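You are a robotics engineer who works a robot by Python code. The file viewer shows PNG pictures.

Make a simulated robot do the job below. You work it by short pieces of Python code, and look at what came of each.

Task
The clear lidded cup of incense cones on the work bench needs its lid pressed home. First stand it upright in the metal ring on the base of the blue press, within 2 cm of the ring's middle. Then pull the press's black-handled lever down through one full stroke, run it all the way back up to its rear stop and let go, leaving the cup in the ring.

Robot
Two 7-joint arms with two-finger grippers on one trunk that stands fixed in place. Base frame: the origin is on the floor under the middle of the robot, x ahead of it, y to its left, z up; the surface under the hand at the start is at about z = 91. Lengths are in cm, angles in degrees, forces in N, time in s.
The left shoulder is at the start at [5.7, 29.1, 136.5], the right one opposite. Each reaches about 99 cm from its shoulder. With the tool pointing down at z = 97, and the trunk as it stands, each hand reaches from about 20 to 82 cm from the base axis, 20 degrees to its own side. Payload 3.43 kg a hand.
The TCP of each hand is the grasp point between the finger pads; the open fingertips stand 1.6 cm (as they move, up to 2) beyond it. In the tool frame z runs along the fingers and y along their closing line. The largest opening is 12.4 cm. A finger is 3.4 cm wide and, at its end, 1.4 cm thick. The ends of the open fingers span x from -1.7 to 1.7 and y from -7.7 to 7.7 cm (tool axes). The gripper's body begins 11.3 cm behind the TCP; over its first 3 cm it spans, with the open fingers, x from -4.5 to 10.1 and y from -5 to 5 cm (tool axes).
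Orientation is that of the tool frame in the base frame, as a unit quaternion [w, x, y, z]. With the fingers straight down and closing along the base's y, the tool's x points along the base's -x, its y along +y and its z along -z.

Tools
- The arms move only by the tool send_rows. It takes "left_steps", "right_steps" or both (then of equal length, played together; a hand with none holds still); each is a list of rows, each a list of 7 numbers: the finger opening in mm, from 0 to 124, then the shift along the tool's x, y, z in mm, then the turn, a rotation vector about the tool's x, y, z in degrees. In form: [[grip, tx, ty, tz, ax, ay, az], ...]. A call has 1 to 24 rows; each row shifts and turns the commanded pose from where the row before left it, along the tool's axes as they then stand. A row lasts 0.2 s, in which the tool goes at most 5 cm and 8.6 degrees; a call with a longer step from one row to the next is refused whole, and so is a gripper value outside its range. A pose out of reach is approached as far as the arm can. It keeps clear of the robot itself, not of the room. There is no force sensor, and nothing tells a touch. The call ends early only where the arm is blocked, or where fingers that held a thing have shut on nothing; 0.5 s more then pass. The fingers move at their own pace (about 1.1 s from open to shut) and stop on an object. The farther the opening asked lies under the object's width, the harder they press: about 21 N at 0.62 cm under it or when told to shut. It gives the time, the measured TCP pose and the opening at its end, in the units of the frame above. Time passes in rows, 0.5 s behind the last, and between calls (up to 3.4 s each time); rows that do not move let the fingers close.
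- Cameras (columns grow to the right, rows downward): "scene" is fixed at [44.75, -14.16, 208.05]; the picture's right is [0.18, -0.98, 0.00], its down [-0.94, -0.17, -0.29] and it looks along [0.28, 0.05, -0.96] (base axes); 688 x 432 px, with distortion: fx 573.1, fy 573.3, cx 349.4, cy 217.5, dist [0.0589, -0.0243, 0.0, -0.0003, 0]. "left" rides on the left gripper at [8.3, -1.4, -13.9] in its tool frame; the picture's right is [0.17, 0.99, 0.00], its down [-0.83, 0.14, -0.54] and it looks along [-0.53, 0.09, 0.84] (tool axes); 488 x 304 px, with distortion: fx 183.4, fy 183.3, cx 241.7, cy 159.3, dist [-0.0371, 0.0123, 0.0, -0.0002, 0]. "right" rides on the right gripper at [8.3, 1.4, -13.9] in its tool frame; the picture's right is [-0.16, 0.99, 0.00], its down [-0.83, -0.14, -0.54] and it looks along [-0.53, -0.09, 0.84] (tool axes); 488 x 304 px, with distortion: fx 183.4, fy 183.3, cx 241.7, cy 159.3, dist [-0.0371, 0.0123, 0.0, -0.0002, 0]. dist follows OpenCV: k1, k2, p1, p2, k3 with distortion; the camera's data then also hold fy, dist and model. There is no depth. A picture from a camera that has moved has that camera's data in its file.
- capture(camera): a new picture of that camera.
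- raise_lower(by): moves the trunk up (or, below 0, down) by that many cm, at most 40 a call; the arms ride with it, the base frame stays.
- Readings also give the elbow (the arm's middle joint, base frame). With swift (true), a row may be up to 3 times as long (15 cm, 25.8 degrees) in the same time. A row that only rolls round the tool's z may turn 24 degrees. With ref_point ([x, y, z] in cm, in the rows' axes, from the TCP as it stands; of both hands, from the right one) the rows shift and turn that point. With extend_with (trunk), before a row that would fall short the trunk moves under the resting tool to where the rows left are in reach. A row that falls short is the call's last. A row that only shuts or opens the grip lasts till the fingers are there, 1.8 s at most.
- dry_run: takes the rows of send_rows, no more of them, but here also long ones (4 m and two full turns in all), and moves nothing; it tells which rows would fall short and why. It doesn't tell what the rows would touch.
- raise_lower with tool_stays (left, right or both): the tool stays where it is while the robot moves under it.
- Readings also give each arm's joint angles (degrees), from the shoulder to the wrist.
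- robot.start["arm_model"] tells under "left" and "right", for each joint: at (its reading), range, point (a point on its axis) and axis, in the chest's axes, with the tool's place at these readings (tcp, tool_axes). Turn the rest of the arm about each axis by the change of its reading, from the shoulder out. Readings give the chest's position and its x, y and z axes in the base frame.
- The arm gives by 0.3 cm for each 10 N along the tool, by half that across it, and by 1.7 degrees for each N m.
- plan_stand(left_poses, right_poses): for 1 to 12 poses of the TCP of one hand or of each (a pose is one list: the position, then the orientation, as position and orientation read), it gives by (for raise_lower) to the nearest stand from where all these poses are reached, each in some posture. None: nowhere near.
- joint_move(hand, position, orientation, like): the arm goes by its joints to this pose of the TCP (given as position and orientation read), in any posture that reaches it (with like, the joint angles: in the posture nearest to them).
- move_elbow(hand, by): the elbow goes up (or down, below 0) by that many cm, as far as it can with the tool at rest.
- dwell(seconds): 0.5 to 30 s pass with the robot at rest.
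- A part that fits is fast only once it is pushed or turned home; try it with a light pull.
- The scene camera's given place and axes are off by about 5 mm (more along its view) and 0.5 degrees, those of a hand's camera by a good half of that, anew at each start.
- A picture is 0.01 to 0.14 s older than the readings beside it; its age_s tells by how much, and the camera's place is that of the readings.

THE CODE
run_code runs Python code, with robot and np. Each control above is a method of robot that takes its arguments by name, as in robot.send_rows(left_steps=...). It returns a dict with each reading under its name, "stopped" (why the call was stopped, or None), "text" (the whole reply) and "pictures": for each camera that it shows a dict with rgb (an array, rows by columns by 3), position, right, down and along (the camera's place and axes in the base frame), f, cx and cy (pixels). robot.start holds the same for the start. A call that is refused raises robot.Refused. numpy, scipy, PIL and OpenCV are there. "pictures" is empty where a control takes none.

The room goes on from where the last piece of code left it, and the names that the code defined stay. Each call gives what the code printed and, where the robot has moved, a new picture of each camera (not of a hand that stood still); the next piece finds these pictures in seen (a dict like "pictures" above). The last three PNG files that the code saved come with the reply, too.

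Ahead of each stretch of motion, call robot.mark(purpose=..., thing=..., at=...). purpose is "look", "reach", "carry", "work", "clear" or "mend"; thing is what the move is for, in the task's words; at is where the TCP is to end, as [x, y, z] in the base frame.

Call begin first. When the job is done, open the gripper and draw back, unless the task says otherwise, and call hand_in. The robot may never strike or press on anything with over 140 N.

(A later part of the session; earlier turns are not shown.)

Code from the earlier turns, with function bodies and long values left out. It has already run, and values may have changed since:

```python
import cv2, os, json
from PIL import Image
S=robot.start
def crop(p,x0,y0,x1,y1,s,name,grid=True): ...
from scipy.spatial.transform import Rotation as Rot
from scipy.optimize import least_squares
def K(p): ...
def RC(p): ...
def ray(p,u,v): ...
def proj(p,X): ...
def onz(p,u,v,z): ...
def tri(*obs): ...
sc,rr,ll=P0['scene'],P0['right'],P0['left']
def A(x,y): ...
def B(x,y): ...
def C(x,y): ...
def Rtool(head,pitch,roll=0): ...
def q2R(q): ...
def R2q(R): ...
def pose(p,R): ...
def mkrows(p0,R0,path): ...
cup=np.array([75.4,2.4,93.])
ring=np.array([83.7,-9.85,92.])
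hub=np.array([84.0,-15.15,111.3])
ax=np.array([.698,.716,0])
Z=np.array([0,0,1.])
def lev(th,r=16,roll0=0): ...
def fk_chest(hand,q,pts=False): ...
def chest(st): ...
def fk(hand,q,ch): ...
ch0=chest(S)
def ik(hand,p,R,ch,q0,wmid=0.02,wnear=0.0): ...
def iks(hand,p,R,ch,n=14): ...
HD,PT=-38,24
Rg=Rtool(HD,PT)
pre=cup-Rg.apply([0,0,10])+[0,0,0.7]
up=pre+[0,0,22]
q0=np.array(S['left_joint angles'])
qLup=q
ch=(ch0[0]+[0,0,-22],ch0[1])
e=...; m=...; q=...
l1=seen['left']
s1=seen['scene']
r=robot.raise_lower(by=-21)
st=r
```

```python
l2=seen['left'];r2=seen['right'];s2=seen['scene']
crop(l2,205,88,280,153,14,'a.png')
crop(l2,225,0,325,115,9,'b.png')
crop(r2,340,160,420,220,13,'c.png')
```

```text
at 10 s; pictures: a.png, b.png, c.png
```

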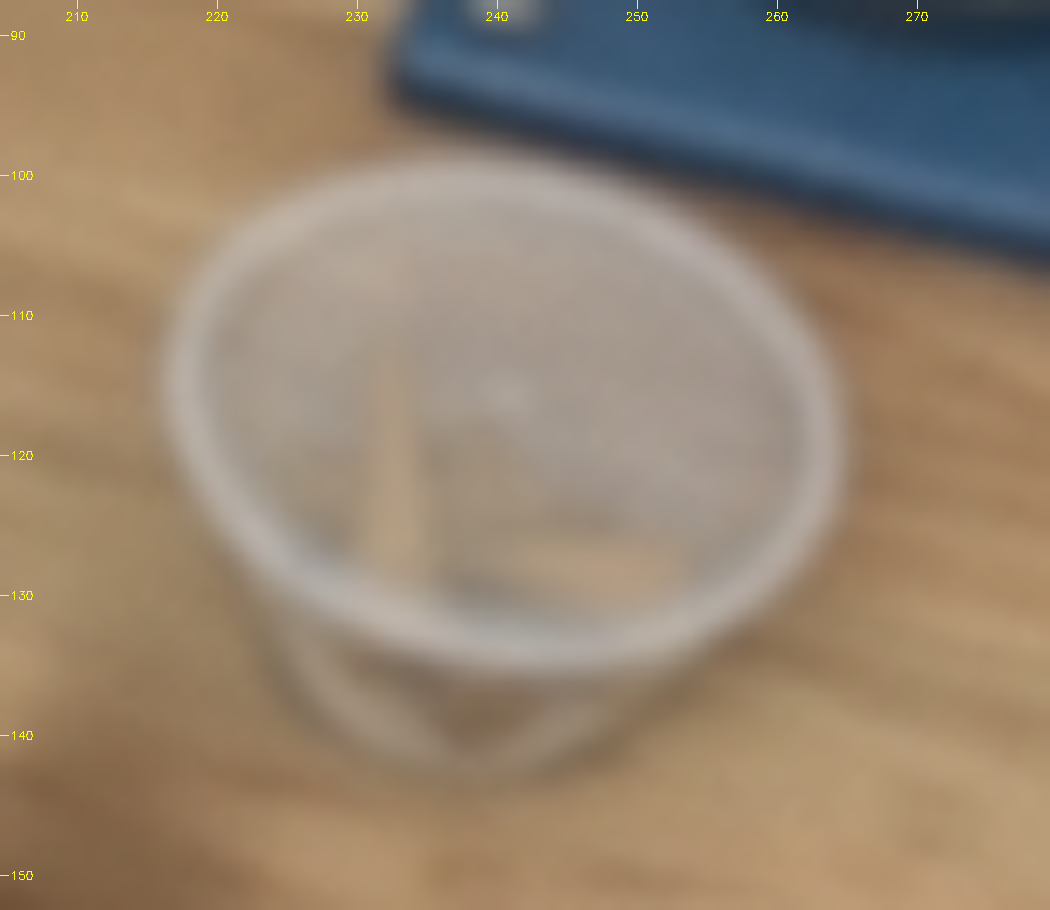

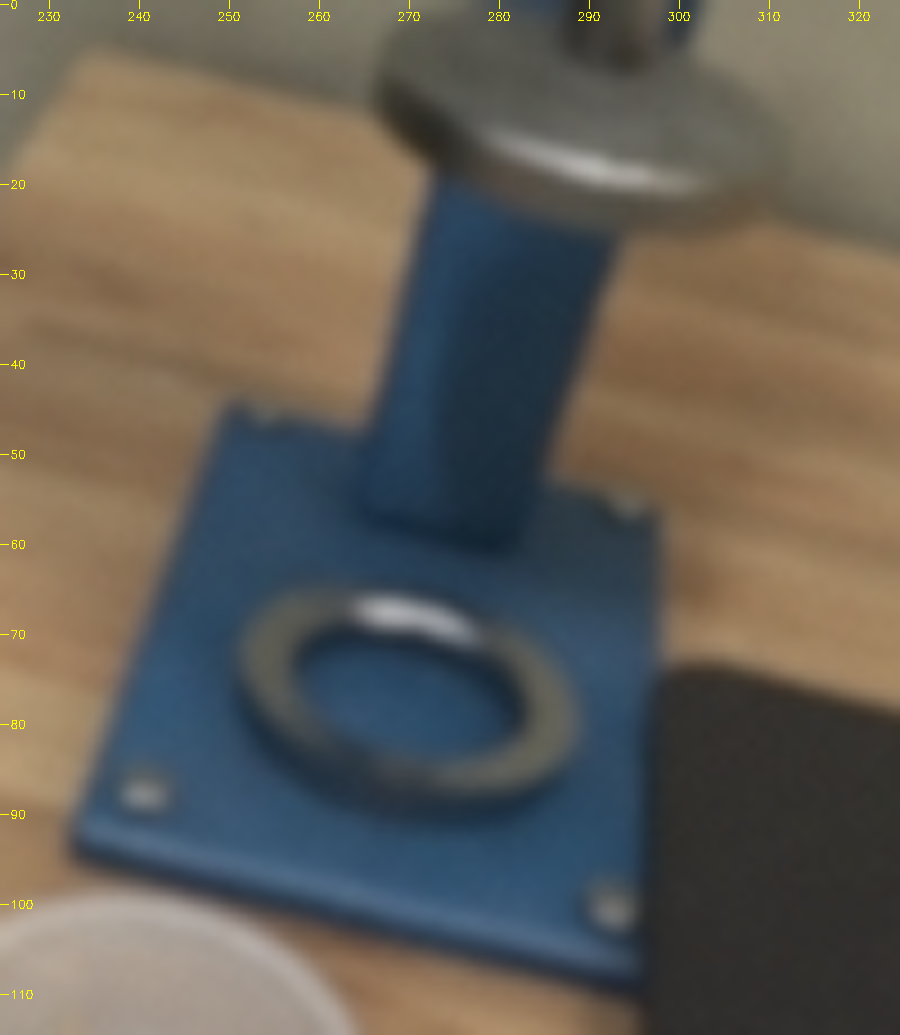

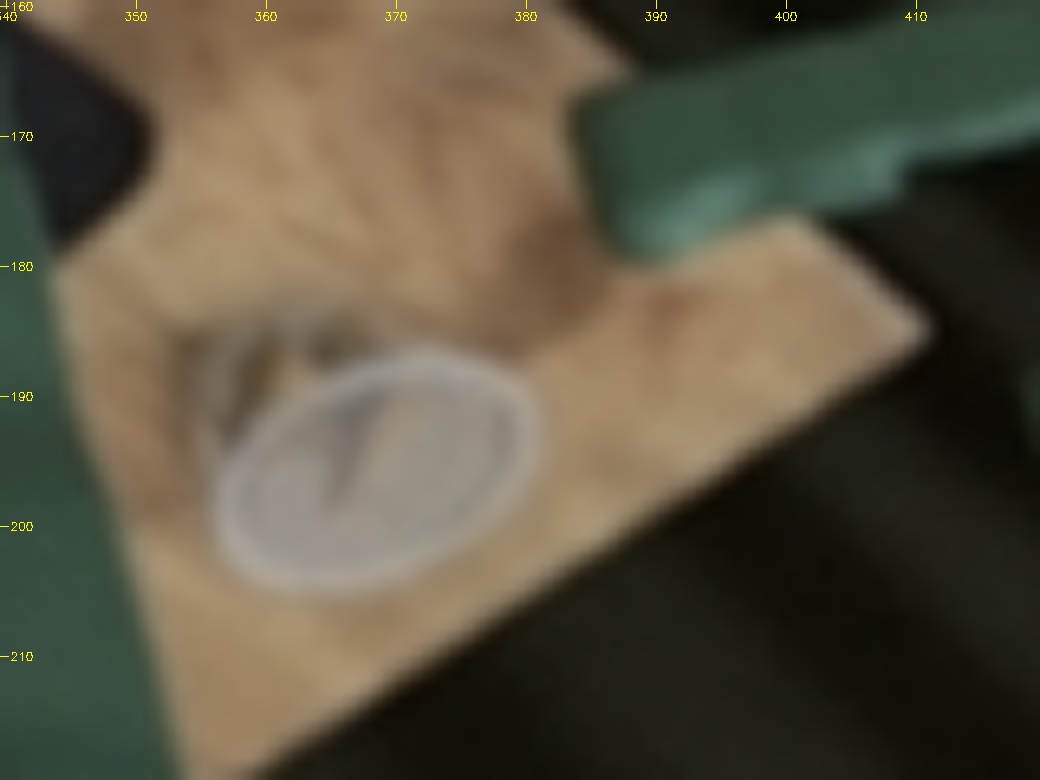

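```python
for p,n in ((sc,'s'),(s1,'s'),(s2,'s'),(ll,'l'),(l1,'l'),(l2,'l'),(rr,'r'),(r2,'r')): p['cam']=n
def mk(p,x0,y0,s): return lambda x,y:(p,x0+x/s-.5,y0+y/s-.5)
D=mk(l1,195,0,5);E=mk(l2,205,88,14);F=mk(l2,225,0,9);G=mk(r2,340,160,13)
PTS={
 'tc':[(sc,234.5,205.5),(rr,370,150),(ll,238,152),G(938,330)],
 'tcf':[(sc,464,59.5),B(148,820),D(168,337),F(88,47)],
 'bFL':[A(371,558),D(173,775),F(144,790)],
 'bFR':[A(522,768),B(419,237),D(344,813),F(611,905)],
 'bRR':[A(901,514),F(627,503),B(195,457)],
 'ramtop':[A(577,234),C(397,722),D(449,140)],
 'htop':[A(690,172),C(117,930)],
 'hbot':[A(720,295),C(275,692),B(548,885),D(556,140)],
 'hubend':[A(774,425),B(393,660),D(482,407)],
 'coltop':[A(838,158),B(405,848),C(347,680)],
 'lidc':[E(507,394),A(171,717),C(890,212),D(164,917)],
}
CIR={
 'lid':([75.4,2.4,95,3.2],[E(162,378),E(215,240),E(330,173),E(470,152),E(620,177),E(770,275),E(848,440),E(790,585),E(680,655),E(550,673),E(390,648),E(240,555),
     A(73,717),A(171,624),A(269,717),A(171,811),D(90,916),D(164,849),D(239,917),D(164,987),G(212,510),G(325,596),G(542,430),G(430,343),G(300,392),G(460,555)]),
 'ringo':([83.7,-9.85,92,3.6],[F(241,655),F(275,602),F(350,585),F(520,640),F(578,720),F(545,778),F(470,797),A(455,585),A(661,585),A(558,683),D(211,720),D(337,727),D(272,672),D(277,772),B(345,365),B(400,418),B(430,300)]),
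 'plat':([83.7,-9.85,102.7,3.3],[A(461,483),A(666,483),A(564,578),D(243,585),D(387,603),D(320,646),B(405,505),B(490,442),F(378,60),F(788,155),F(600,178)]),
}
def adj(p,x):
    k={'s':0,'l':1,'r':2}[p['cam']];d=x[6*k:6*k+6];R=RC(p);R2=R@cv2.Rodrigues(np.radians(d[3:]))[0]
    q=dict(p);q['position']=np.array(p['position'])+R@d[:3];q['right'],q['down'],q['along']=R2.T;return q
sig=np.array([.5,.5,.8,.5,.5,.5]+[.3,.3,.4,.3,.3,.3]*2)
def BA(PTS,CIR):
    x0=np.r_[np.zeros(18),np.concatenate([tri(*o)[0] for o in PTS.values()]),np.concatenate([c[0] for c in CIR.values()])]
    def f(x):
        res=[x[:18]/sig];i=18;cache={}
        def g(p):
            if id(p) not in cache: cache[id(p)]=adj(p,x)
            return cache[id(p)]
        for o in PTS.values():
            for p,u,v in o: res.append((proj(g(p),x[i:i+3])[0]-[u,v])/.5)
            i+=3
        for _,o in CIR.values():
            c=x[i:i+4];i+=4
            for p,u,v in o:
                P=onz(g(p),u,v,c[2]);d=P-c[:3];d/=np.linalg.norm(d);Q=c[:3]+d*c[3]
                a,b=proj(g(p),[Q,Q+.01*np.cross(Z,d)]);t=(b-a)/np.linalg.norm(b-a);e=a-[u,v]
                res.append([(t[0]*e[1]-t[1]*e[0])/.5])
        return np.concatenate(res)
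    s=least_squares(f,x0,loss='soft_l1');x=s.x;i=18;out={}
    sd=np.sqrt(np.diag(np.linalg.pinv(s.jac.T@s.jac)))
    print(x[:18].reshape(3,6),np.sqrt(np.mean(s.fun**2)))
    for k in PTS: out[k]=x[i:i+3];print(k,out[k],sd[i:i+3]);i+=3
    for k in CIR: out[k]=x[i:i+4];print(k,out[k],sd[i:i+4]);i+=4
    return x[:18],out
cal,O=BA(PTS,CIR)
def circ(c,r,n=60): t=np.linspace(0,2*np.pi,n);return np.array(c[:3])+r*np.stack([np.cos(t),np.sin(t),0*t],1)
def over(p,x0,y0,x1,y1,s,name,curves):
    crop(p,x0,y0,x1,y1,s,name);im=np.array(Image.open(name));pa=adj(p,cal)
    for i,c in enumerate(curves):
        uv=((proj(pa,c)-[x0,y0]+.5)*s).astype(np.int32);cv2.polylines(im,[uv],False,[(255,0,0),(0,255,0),(0,255,255),(255,0,255)][i%4],1)
    Image.fromarray(im).save(name)
c=O['lid'];cs=[circ(c,c[3]),circ([c[0],c[1],90.7],2.25)]
over(l2,205,88,280,153,12,'a.png',cs);over(r2,340,160,420,220,10,'c.png',cs)
```

```text
[[-0.02  0.52 -0.65  0.23  0.04 -0.2 ]
 [ 0.12 -0.06  0.1  -0.26 -0.24  0.25]
 [ 0.07  0.03  0.14 -0.03  0.04 -0.03]] 0.7030182722484549
tc [77.03 16.86 91.1 ] [0.26 0.22 0.42]
tcf [122.09 -27.02  90.24] [0.51 0.28 0.4 ]
bFL [83.41 -3.15 92.17] [0.24 0.13 0.33]
bFR [76.74 -9.88 92.21] [0.23 0.15 0.32]
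bRR [ 88.56 -21.57  92.08] [0.29 0.18 0.33]
ramtop [ 83.44  -9.76 122.2 ] [0.24 0.13 0.29]
htop [ 81.39 -12.65 131.49] [0.27 0.15 0.3 ]
hbot [ 82.49 -13.8  122.22] [0.25 0.14 0.29]
hubend [ 83.06 -16.17 111.7 ] [0.29 0.14 0.33]
coltop [ 90.43 -16.56 115.41] [0.3  0.15 0.36]
lidc [75.71  2.35 94.46] [0.21 0.12 0.33]
lid [75.71  2.32 94.44  3.47] [0.19 0.1  0.29 0.03]
ringo [83.51 -9.94 92.75  3.66] [0.24 0.13 0.3  0.04]
plat [ 83.48  -9.86 103.15   3.39] [0.23 0.12 0.28 0.05]
at 10 s; pictures: a.png, c.png
```

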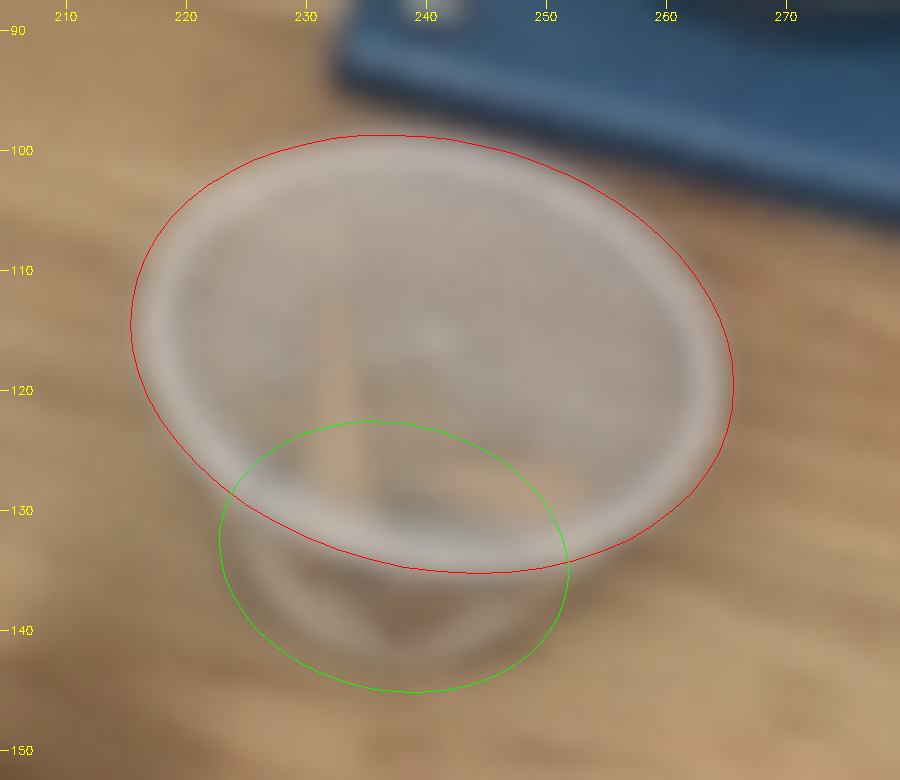

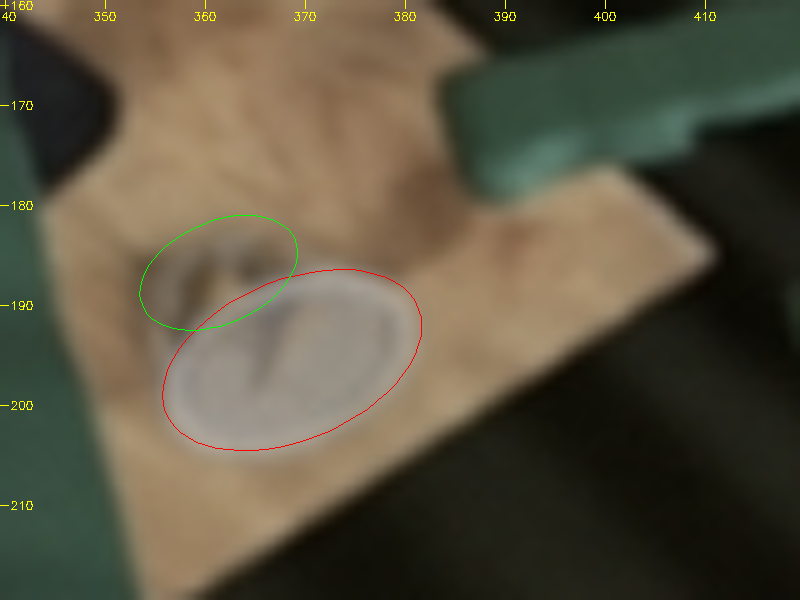

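```python
sa,l1a,l2a,r2a,rra=[adj(p,cal) for p in (sc,l1,l2,r2,rr)]
print('logo',tri((sa,*A(856,850)[1:]),(l1a,*D(507,741)[1:]),(l2a,336.5,86.5),(rra,*B(175,272)[1:])))
print('disp',tri((sa,343,290.5),(l1a,295,204.5),(l2a,351,156)))
for uv in (F(655,690),F(645,950)): X=onz(l2a,*uv[1:],93);print(X,(X-O['ringo'][:3])@ax)
def path(p0,R0,wps,g0=None,step=2.0,dstep=7.0):
    out=[]
    for g,p,R in wps:
        p=np.array(p,float);rv=(R0.inv()*R).as_rotvec()
        n=max(1,int(np.ceil(max(np.linalg.norm(p-p0)/step,np.degrees(np.linalg.norm(rv))/dstep))))
        for i in range(1,n+1): out.append((g,p0+(p-p0)*i/n,R0*Rot.from_rotvec(rv*i/n)))
        p0,R0=p,R
    return out
def cur(h,s=None):
    s=s or st; return np.array(s[h+'_position']),q2R(s[h+'_orientation'])
gp=np.array([75.71,2.33,94.65])
p0,R0=cur('left')
fr=np.array([.1,.28,.48,.66,.81,.93,1])
rv=(R0.inv()*Rg).as_rotvec()
PA=[(88,p0+(gp-p0)*f,R0*Rot.from_rotvec(rv*f)) for f in fr]
print(robot.dry_run(left_steps=mkrows(p0,R0,PA+[(62,gp+[0,0,3.5],Rg),(62,[83.5,-9.92,98],Rg),(62,[83.5,-9.92,95.4],Rg)]))['text'])
```

```text
logo (array([ 75.97, -21.82,  92.42]), [[-0.0, -0.3], [-0.2, 0.1], [0.2, -0.6], [-0.1, -0.3]])
disp (array([63.21, -9.57, 92.31]), [[0.1, -0.7], [0.2, 0.1], [0.2, 0.7]])
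[ 81.08 -14.86  93.  ] -5.219134913405387
[74.92 -8.6  93.  ] -5.038415041959146
every row is in reach
at 10 s; pictures: scene
```

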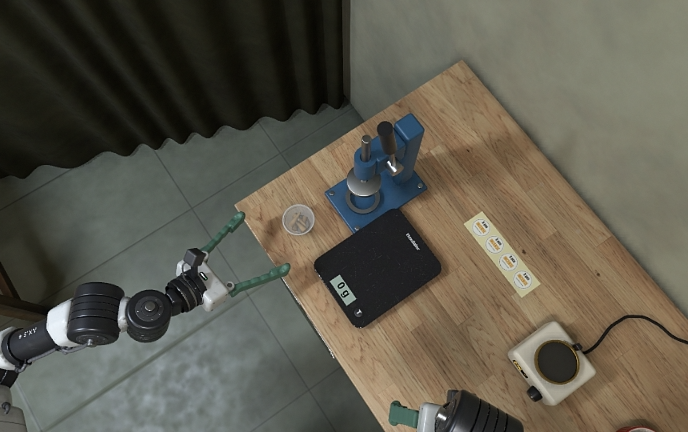

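```python
robot.mark(purpose="reach",thing="clear lidded cup of incense cones",at=gp.tolist())
st=robot.send_rows(left_steps=mkrows(p0,R0,PA));print(st['text'])
l3=robot.capture(camera='left')['pictures']['left'];r3=robot.capture(camera='right')['pictures']['right'];s3=robot.capture(camera='scene')['pictures']['scene']
crop(l3,160,90,330,230,6,'a.png');crop(r3,340,160,420,220,12,'b.png');crop(s3,230,180,340,280,8,'c.png')
```

```text
time: 12.1
left_position: [75.68, 2.18, 94.75]
left_orientation: [0.176, 0.794, -0.272, 0.514]
left_gripper_width: 8.81
left_joint angles: [92.7, 28.2, -56.1, 102.1, -35.2, -37.7, -103.0]
left_elbow: [40.73, 44.73, 97.92]
right_position: [42.7, -28.36, 117.07]
right_orientation: [0.003, -0.001, 1.0, 0.002]
right_gripper_width: 12.39
right_joint angles: [22.9, 146.6, 49.1, 119.0, -71.8, 57.1, 161.5]
right_elbow: [19.13, -48.19, 147.62]
left joints allow a turn about the tool's z of: [120.0, -210.0]
trunk travel left (down, up): [-30.4, 28.7]
chest position: [8.42, -0.01, 116.56]
chest axes: [[0.8151, 0.0, -0.5794], [0.0, 1.0, 0.0], [0.5794, 0.0, 0.8151]]
at 12 s; pictures: scene, left, a.png, b.png, c.png
```

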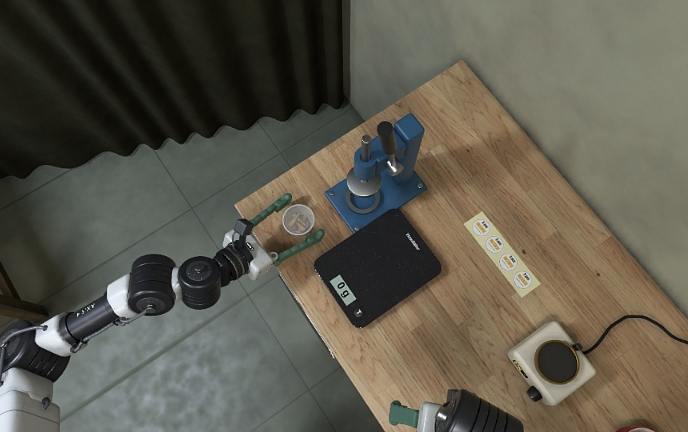

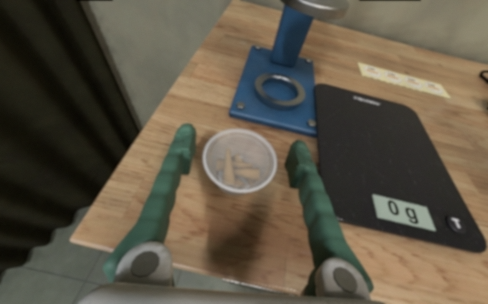

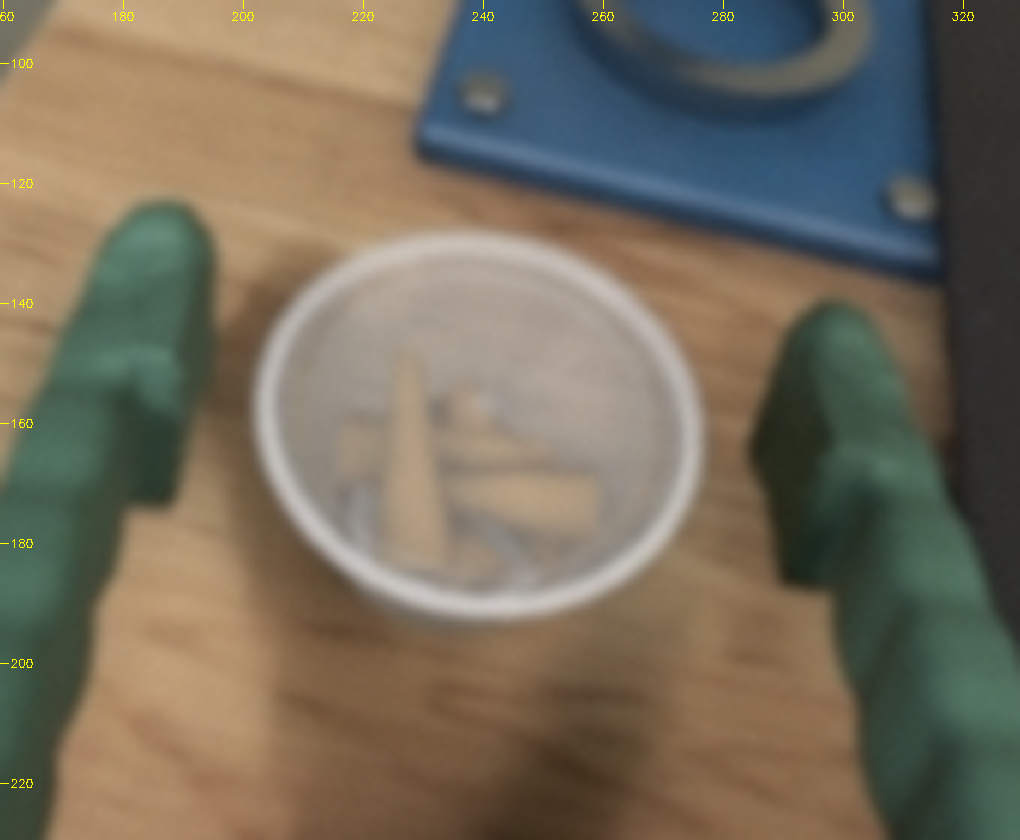

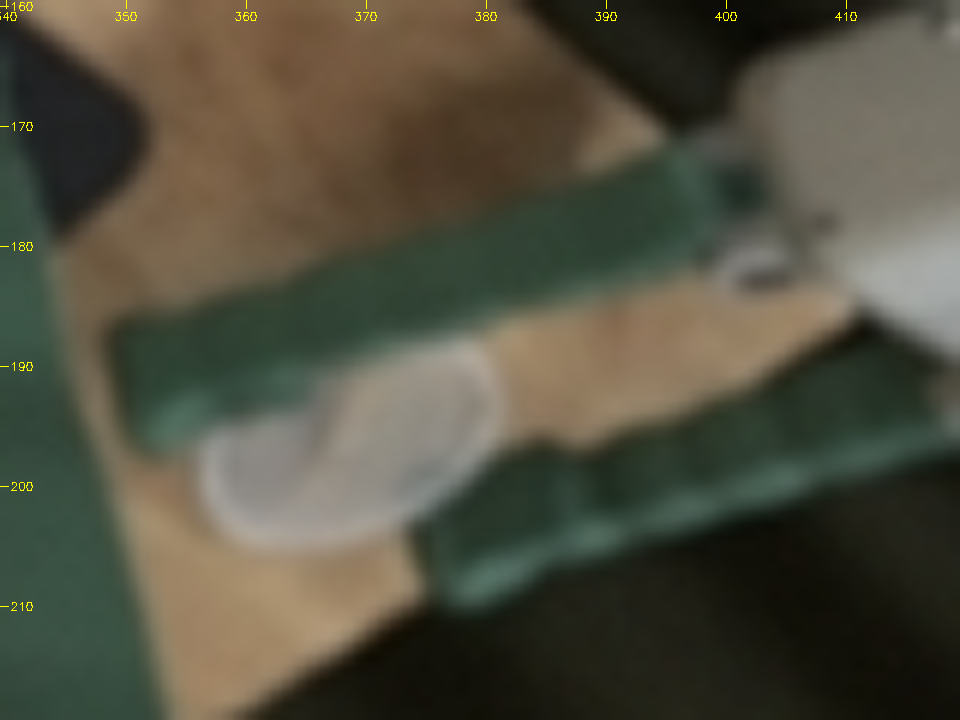

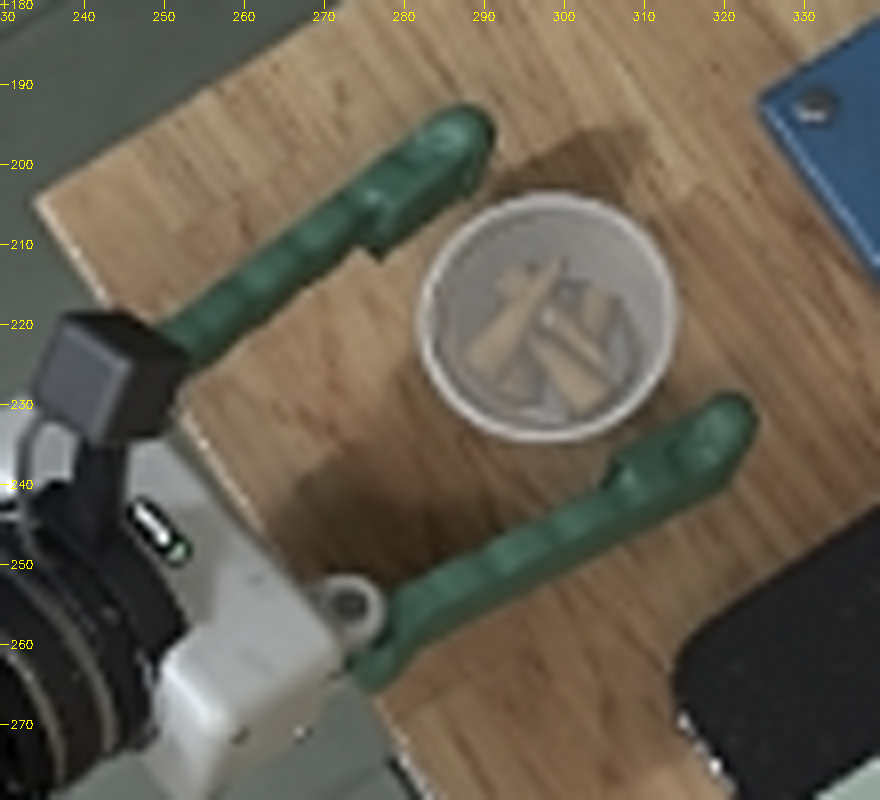

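```python
st=robot.send_rows(left_steps=[[62,0,0,0,0,0,0]]);print(st['text'])
def cap(c):
    p=robot.capture(camera=c)['pictures'][c];p['cam']=c[0];return p
l4=cap('left');s4=cap('scene')
crop(l4,160,60,330,230,6,'a.png');crop(s4,230,180,340,280,8,'c.png')
```

```text
time: 12.8
left_position: [75.67, 2.19, 94.77]
left_orientation: [0.179, 0.793, -0.276, 0.513]
left_gripper_width: 6.37
left_joint angles: [92.7, 28.3, -56.0, 102.0, -35.4, -37.0, -103.1]
left_elbow: [40.74, 44.86, 97.65]
right_position: [42.7, -28.35, 117.07]
right_orientation: [0.003, -0.001, 1.0, 0.002]
right_gripper_width: 12.39
right_joint angles: [22.9, 146.5, 49.1, 119.0, -71.8, 57.1, 161.5]
right_elbow: [19.16, -48.12, 147.65]
left joints allow a turn about the tool's z of: [120.0, -210.0]
trunk travel left (down, up): [-30.4, 28.7]
chest position: [8.42, -0.01, 116.56]
chest axes: [[0.8151, 0.0, -0.5794], [0.0, 1.0, 0.0], [0.5794, 0.0, 0.8151]]
at 13 s; pictures: scene, left, a.png, c.png
```

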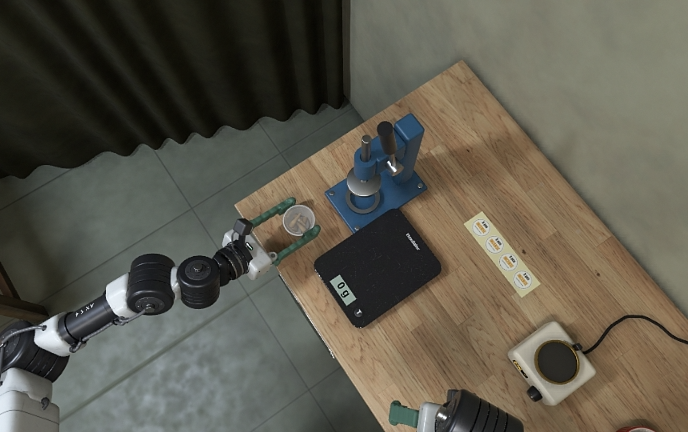

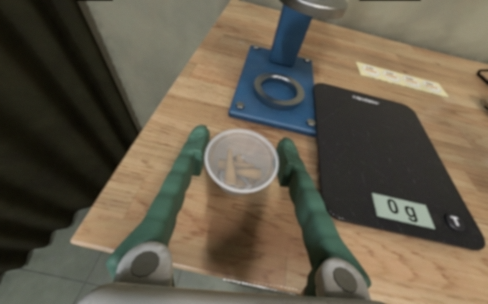

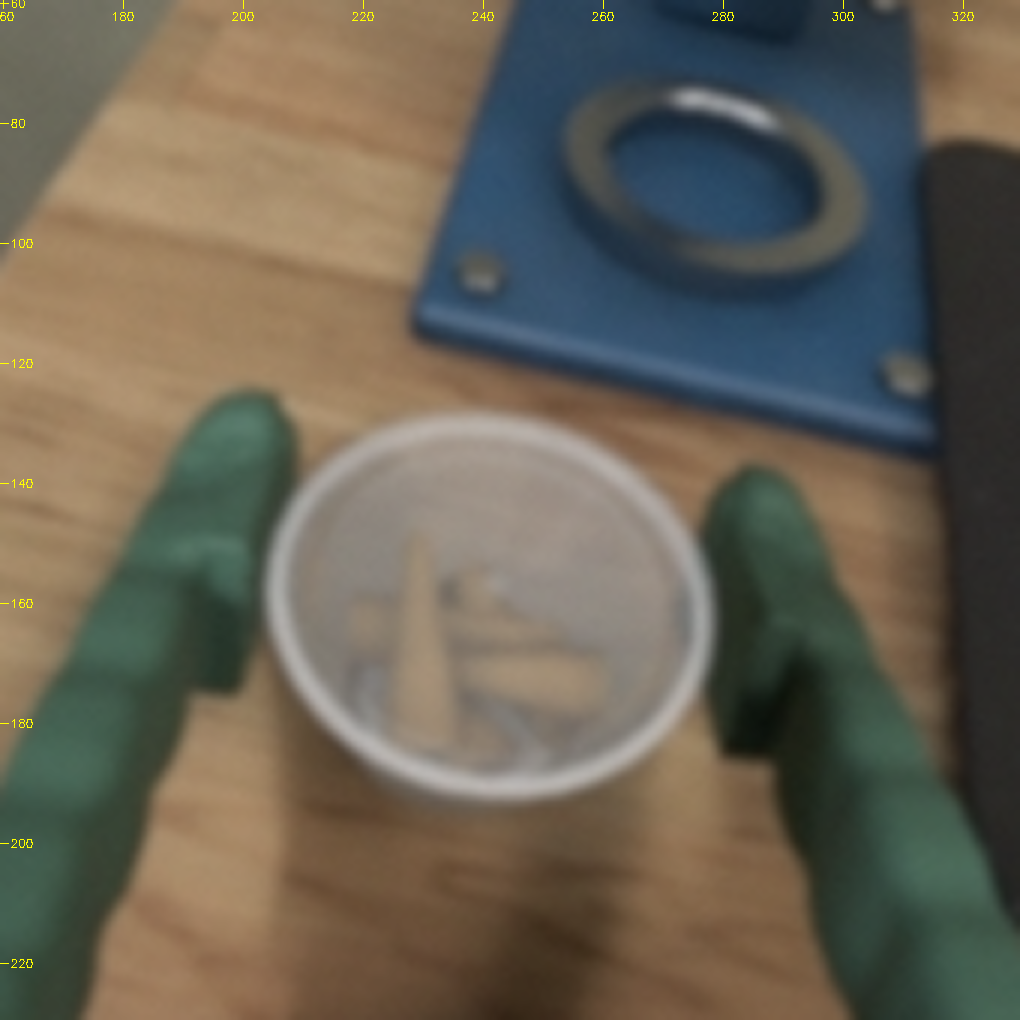

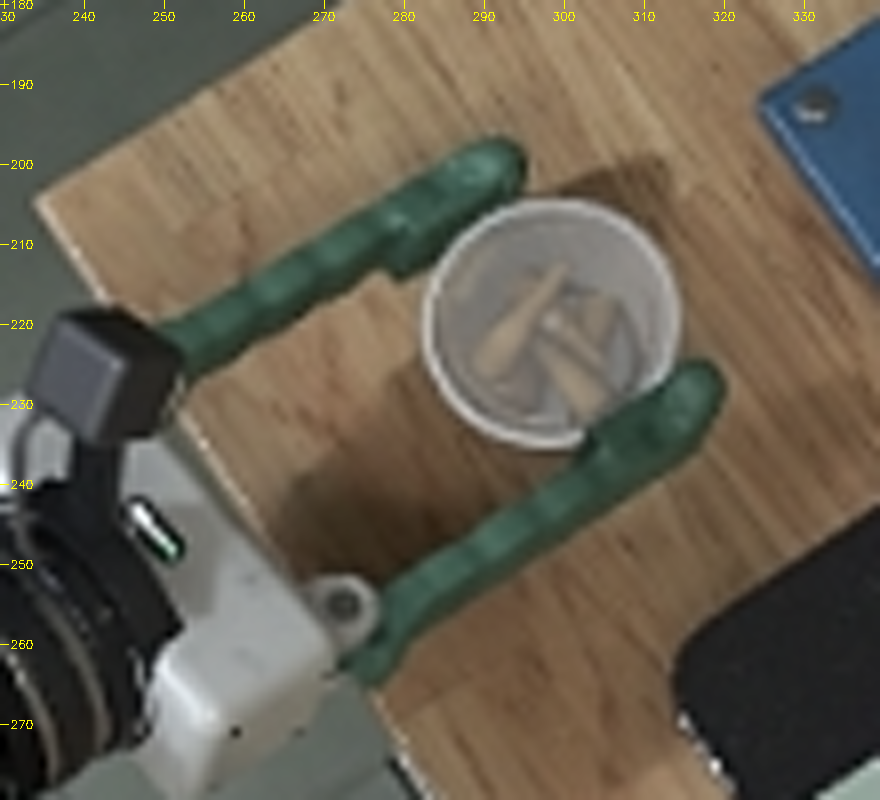

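```python
l3['cam']='l'
H=mk(l4,160,60,6);I_=mk(s4,230,180,8);J_=mk(l3,160,90,6)
PTS['bFL'].append(H(481,270));PTS['bFR'].append(H(907,371));PTS['lidc'].append(J_(486,404))
PTS['lidc2']=[H(496,584),I_(553,322)]
CIR['ringo'][1].extend([H(564,150),H(600,97),H(680,80),H(800,118),H(868,205),H(835,257),H(755,274)])
CIR['lid'][1].extend([J_(254,405),J_(320,280),J_(470,230),J_(630,292),J_(704,440),J_(640,572),J_(490,620),J_(330,555)])
CIR['lid2']=([75.6,2.2,94.5,3.3],[H(265,585),H(330,462),H(478,411),H(640,474),H(714,620),H(650,752),H(500,801),H(342,737),I_(422,320),I_(553,196),I_(683,320),I_(545,450)])
cal,O=BA(PTS,CIR)
print(cur('left')[0])
la=adj(l4,cal);rc=O['ringo']
over(l4,215,55,325,145,9,'a.png',[circ(rc,rc[3]),circ(rc,2.7),circ([rc[0],rc[1],rc[2]-.8],rc[3]),circ([rc[0],rc[1],rc[2]-.8],2.7)])
for z in (91.,91.2,91.9,92.1): print(z,onz(la,*H(412,333)[1:],z),onz(la,*H(413,310)[1:],z))
```

```text
[[-0.04  0.56 -0.59  0.24  0.03 -0.03]
 [ 0.01  0.06  0.   -0.17 -0.1   0.4 ]
 [ 0.08 -0.01  0.21 -0.05  0.04 -0.02]] 0.7379199817043126
tc [77.12 16.93 90.98] [0.25 0.21 0.41]
tcf [121.9  -27.08  90.39] [0.45 0.27 0.37]
bFL [83.38 -3.15 92.25] [0.22 0.13 0.32]
bFR [76.7  -9.87 92.28] [0.2  0.14 0.3 ]
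bRR [ 88.46 -21.56  92.14] [0.27 0.18 0.32]
ramtop [ 83.4   -9.78 122.22] [0.23 0.13 0.28]
htop [ 81.33 -12.67 131.52] [0.26 0.15 0.29]
hbot [ 82.43 -13.81 122.25] [0.24 0.14 0.28]
hubend [ 82.99 -16.17 111.71] [0.28 0.14 0.33]
coltop [ 90.38 -16.58 115.38] [0.29 0.14 0.35]
lidc [75.68  2.38 94.39] [0.2  0.11 0.31]
lidc2 [75.64  2.22 94.37] [0.2  0.13 0.34]
lid [75.71  2.34 94.34  3.45] [0.18 0.1  0.27 0.03]
ringo [83.44 -9.94 92.78  3.65] [0.21 0.12 0.29 0.03]
plat [ 83.43  -9.86 103.17   3.39] [0.22 0.12 0.28 0.05]
lid2 [75.63  2.23 94.37  3.41] [0.19 0.11 0.31 0.04]
[75.67  2.19 94.77]
91.0 [83.51 -1.64 91.  ] [84.11 -2.05 91.  ]
91.2 [83.35 -1.51 91.2 ] [83.93 -1.91 91.2 ]
91.9 [82.76 -1.07 91.9 ] [83.33 -1.45 91.9 ]
92.1 [82.59 -0.94 92.1 ] [83.15 -1.32 92.1 ]
at 13 s; pictures: a.png
```

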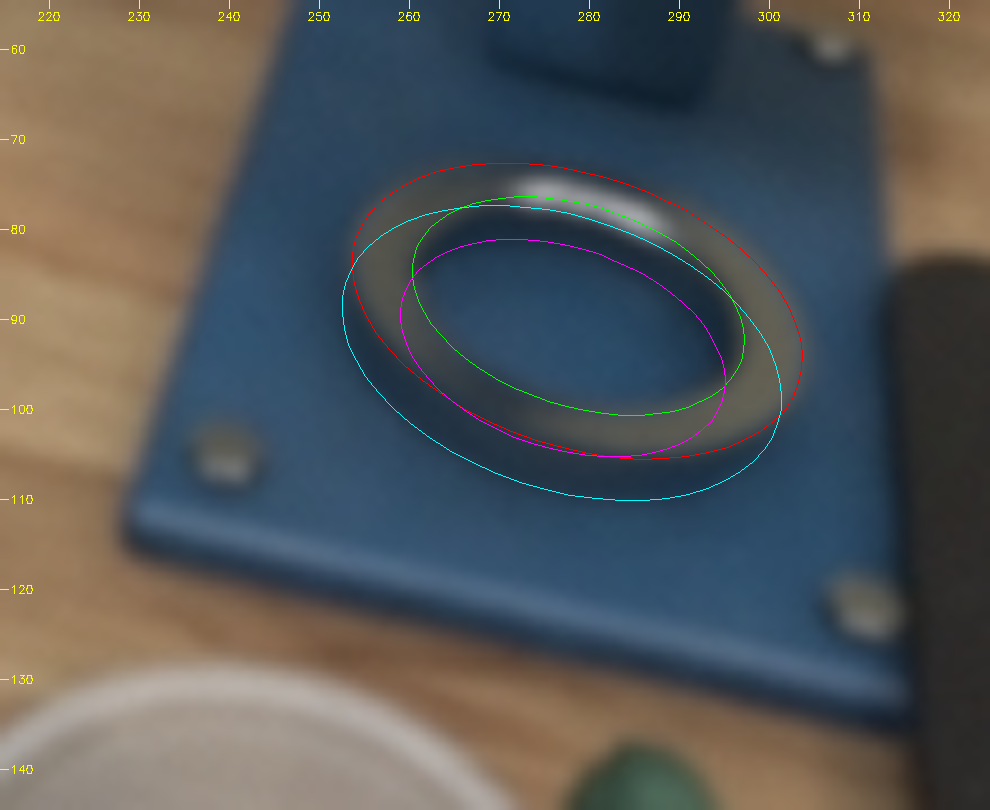

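```python
p0,R0=cur('left');zg=p0[2]
tgt=np.array([83.47,-9.95,zg+2.7])
fs=[0,.03,.12,.27,.45,.63,.79,.91,.98,1];zs=[.5,1.4,2.4,3.1,3.4,3.4,3.3,3.1,2.9,2.7]
PB=[(62,np.r_[p0[:2]+(tgt-p0)[:2]*f,zg+z],R0) for f,z in zip(fs,zs)]
robot.mark(purpose="carry",thing="clear lidded cup of incense cones",at=[83.47,-9.95,float(zg+1)])
st=robot.send_rows(left_steps=mkrows(p0,R0,PB));print(st['text'])
l5=cap('left');s5=cap('scene');r5=cap('right')
cs=[circ(rc,rc[3]),circ(rc,2.7)]
over(l5,170,100,310,240,7,'a.png',cs);crop(s5,310,150,410,240,9,'c.png');crop(r5,270,190,370,270,10,'b.png')
```

```text
time: 15.1
left_position: [83.51, -9.91, 97.4]
left_orientation: [0.18, 0.792, -0.277, 0.513]
left_gripper_width: 6.37
left_joint angles: [102.9, 8.7, -60.4, 75.4, -31.1, -34.1, -108.5]
left_elbow: [46.35, 32.01, 102.14]
right_position: [42.7, -28.36, 117.06]
right_orientation: [0.003, -0.001, 1.0, 0.002]
right_gripper_width: 12.39
right_joint angles: [22.9, 146.6, 49.1, 119.0, -71.8, 57.1, 161.5]
right_elbow: [19.44, -48.23, 147.76]
left joints allow a turn about the tool's z of: [130.0, -150.0]
trunk travel left (down, up): [-30.4, 28.7]
chest position: [8.42, -0.01, 116.56]
chest axes: [[0.8151, 0.0, -0.5794], [0.0, 1.0, 0.0], [0.5794, 0.0, 0.8151]]
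at 15 s; pictures: scene, left, a.png, c.png, b.png
```

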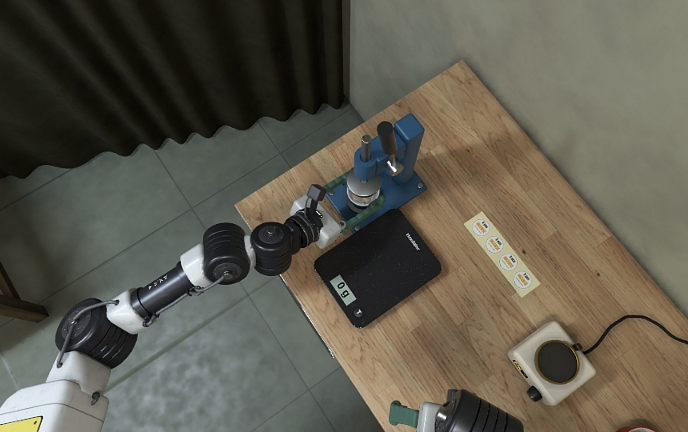

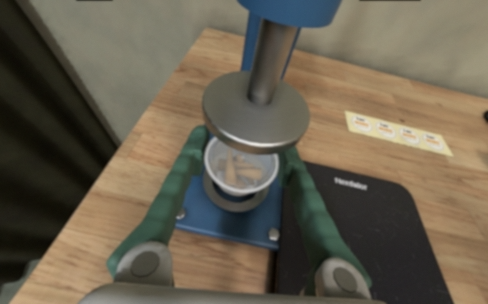

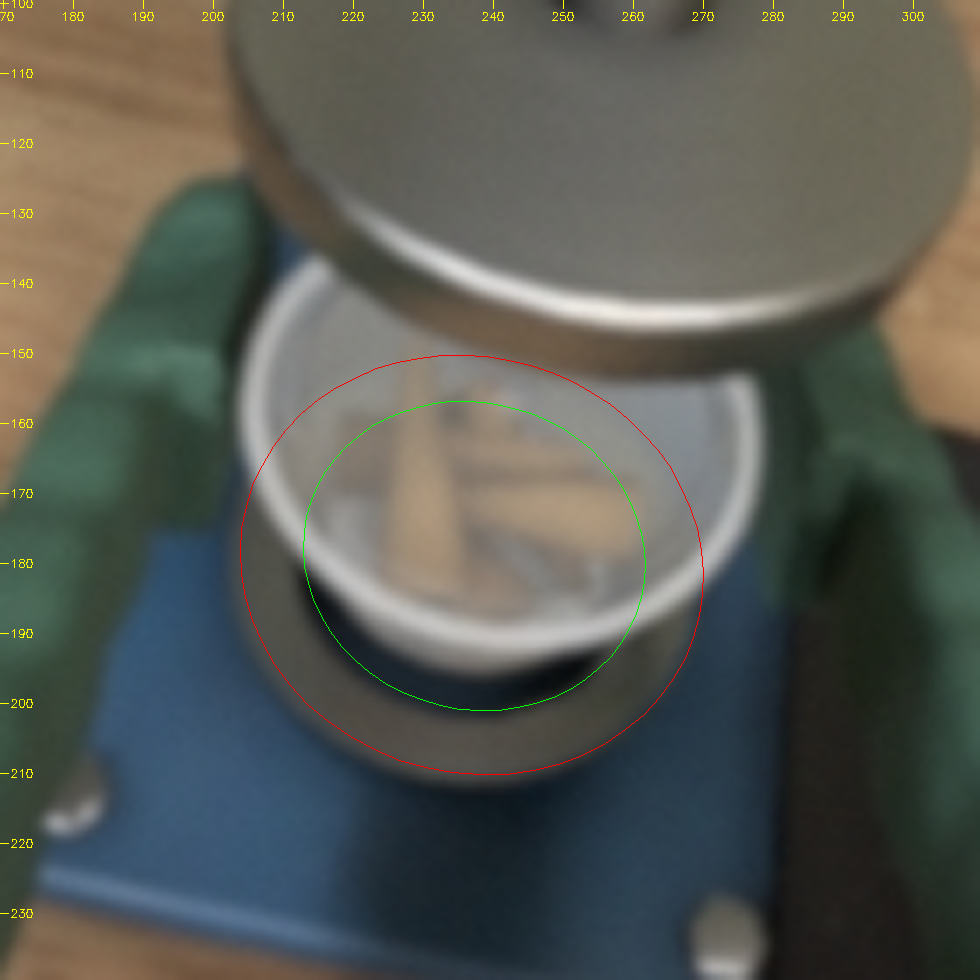

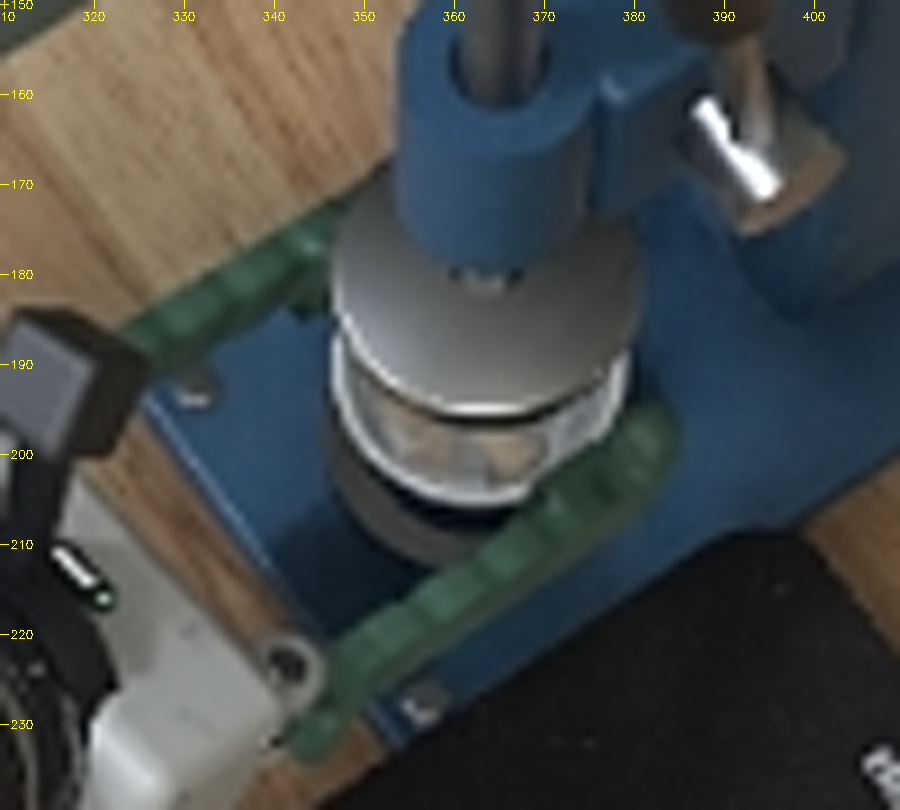

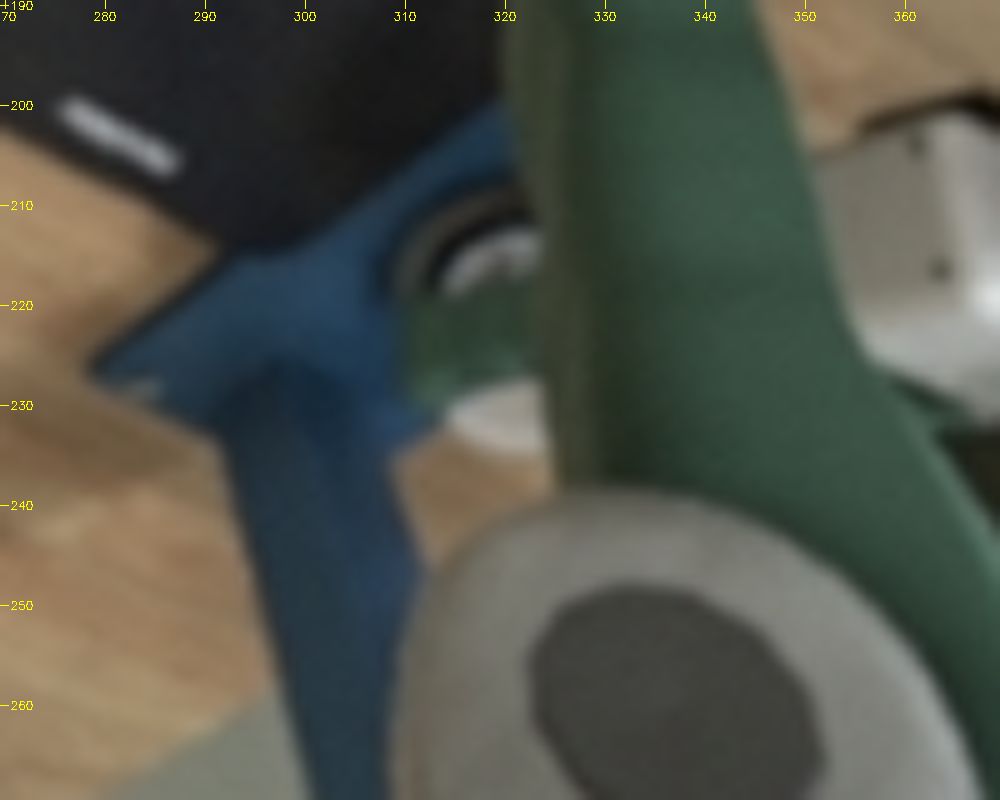

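```python
p0,R0=cur('left')
tgt=np.array([83.38,-9.80,zg+0.92])
st=robot.send_rows(left_steps=mkrows(p0,R0,[(62,p0+(tgt-p0)*f,R0) for f in (.3,.62,.86,1)]));print(st['text'])
l6=cap('left');s6=cap('scene');r6=cap('right')
over(l6,170,100,310,240,7,'a.png',[]);crop(s6,310,150,410,240,9,'c.png');crop(r6,270,190,370,270,10,'b.png')
```

```text
time: 16.2
left_position: [83.47, -9.69, 95.9]
left_orientation: [0.179, 0.792, -0.276, 0.514]
left_gripper_width: 6.37
left_joint angles: [101.7, 9.1, -61.5, 75.3, -28.9, -33.4, -109.7]
left_elbow: [46.0, 32.53, 101.29]
right_position: [42.69, -28.36, 117.07]
right_orientation: [0.003, -0.001, 1.0, 0.002]
right_gripper_width: 12.39
right_joint angles: [22.9, 146.5, 49.1, 119.0, -71.8, 57.1, 161.5]
right_elbow: [19.34, -48.35, 147.34]
left joints allow a turn about the tool's z of: [130.0, -150.0]
trunk travel left (down, up): [-30.4, 28.7]
chest position: [8.41, -0.01, 116.56]
chest axes: [[0.8152, 0.0, -0.5792], [0.0, 1.0, 0.0], [0.5792, 0.0, 0.8152]]
at 16 s; pictures: scene, left, a.png, c.png, b.png
```

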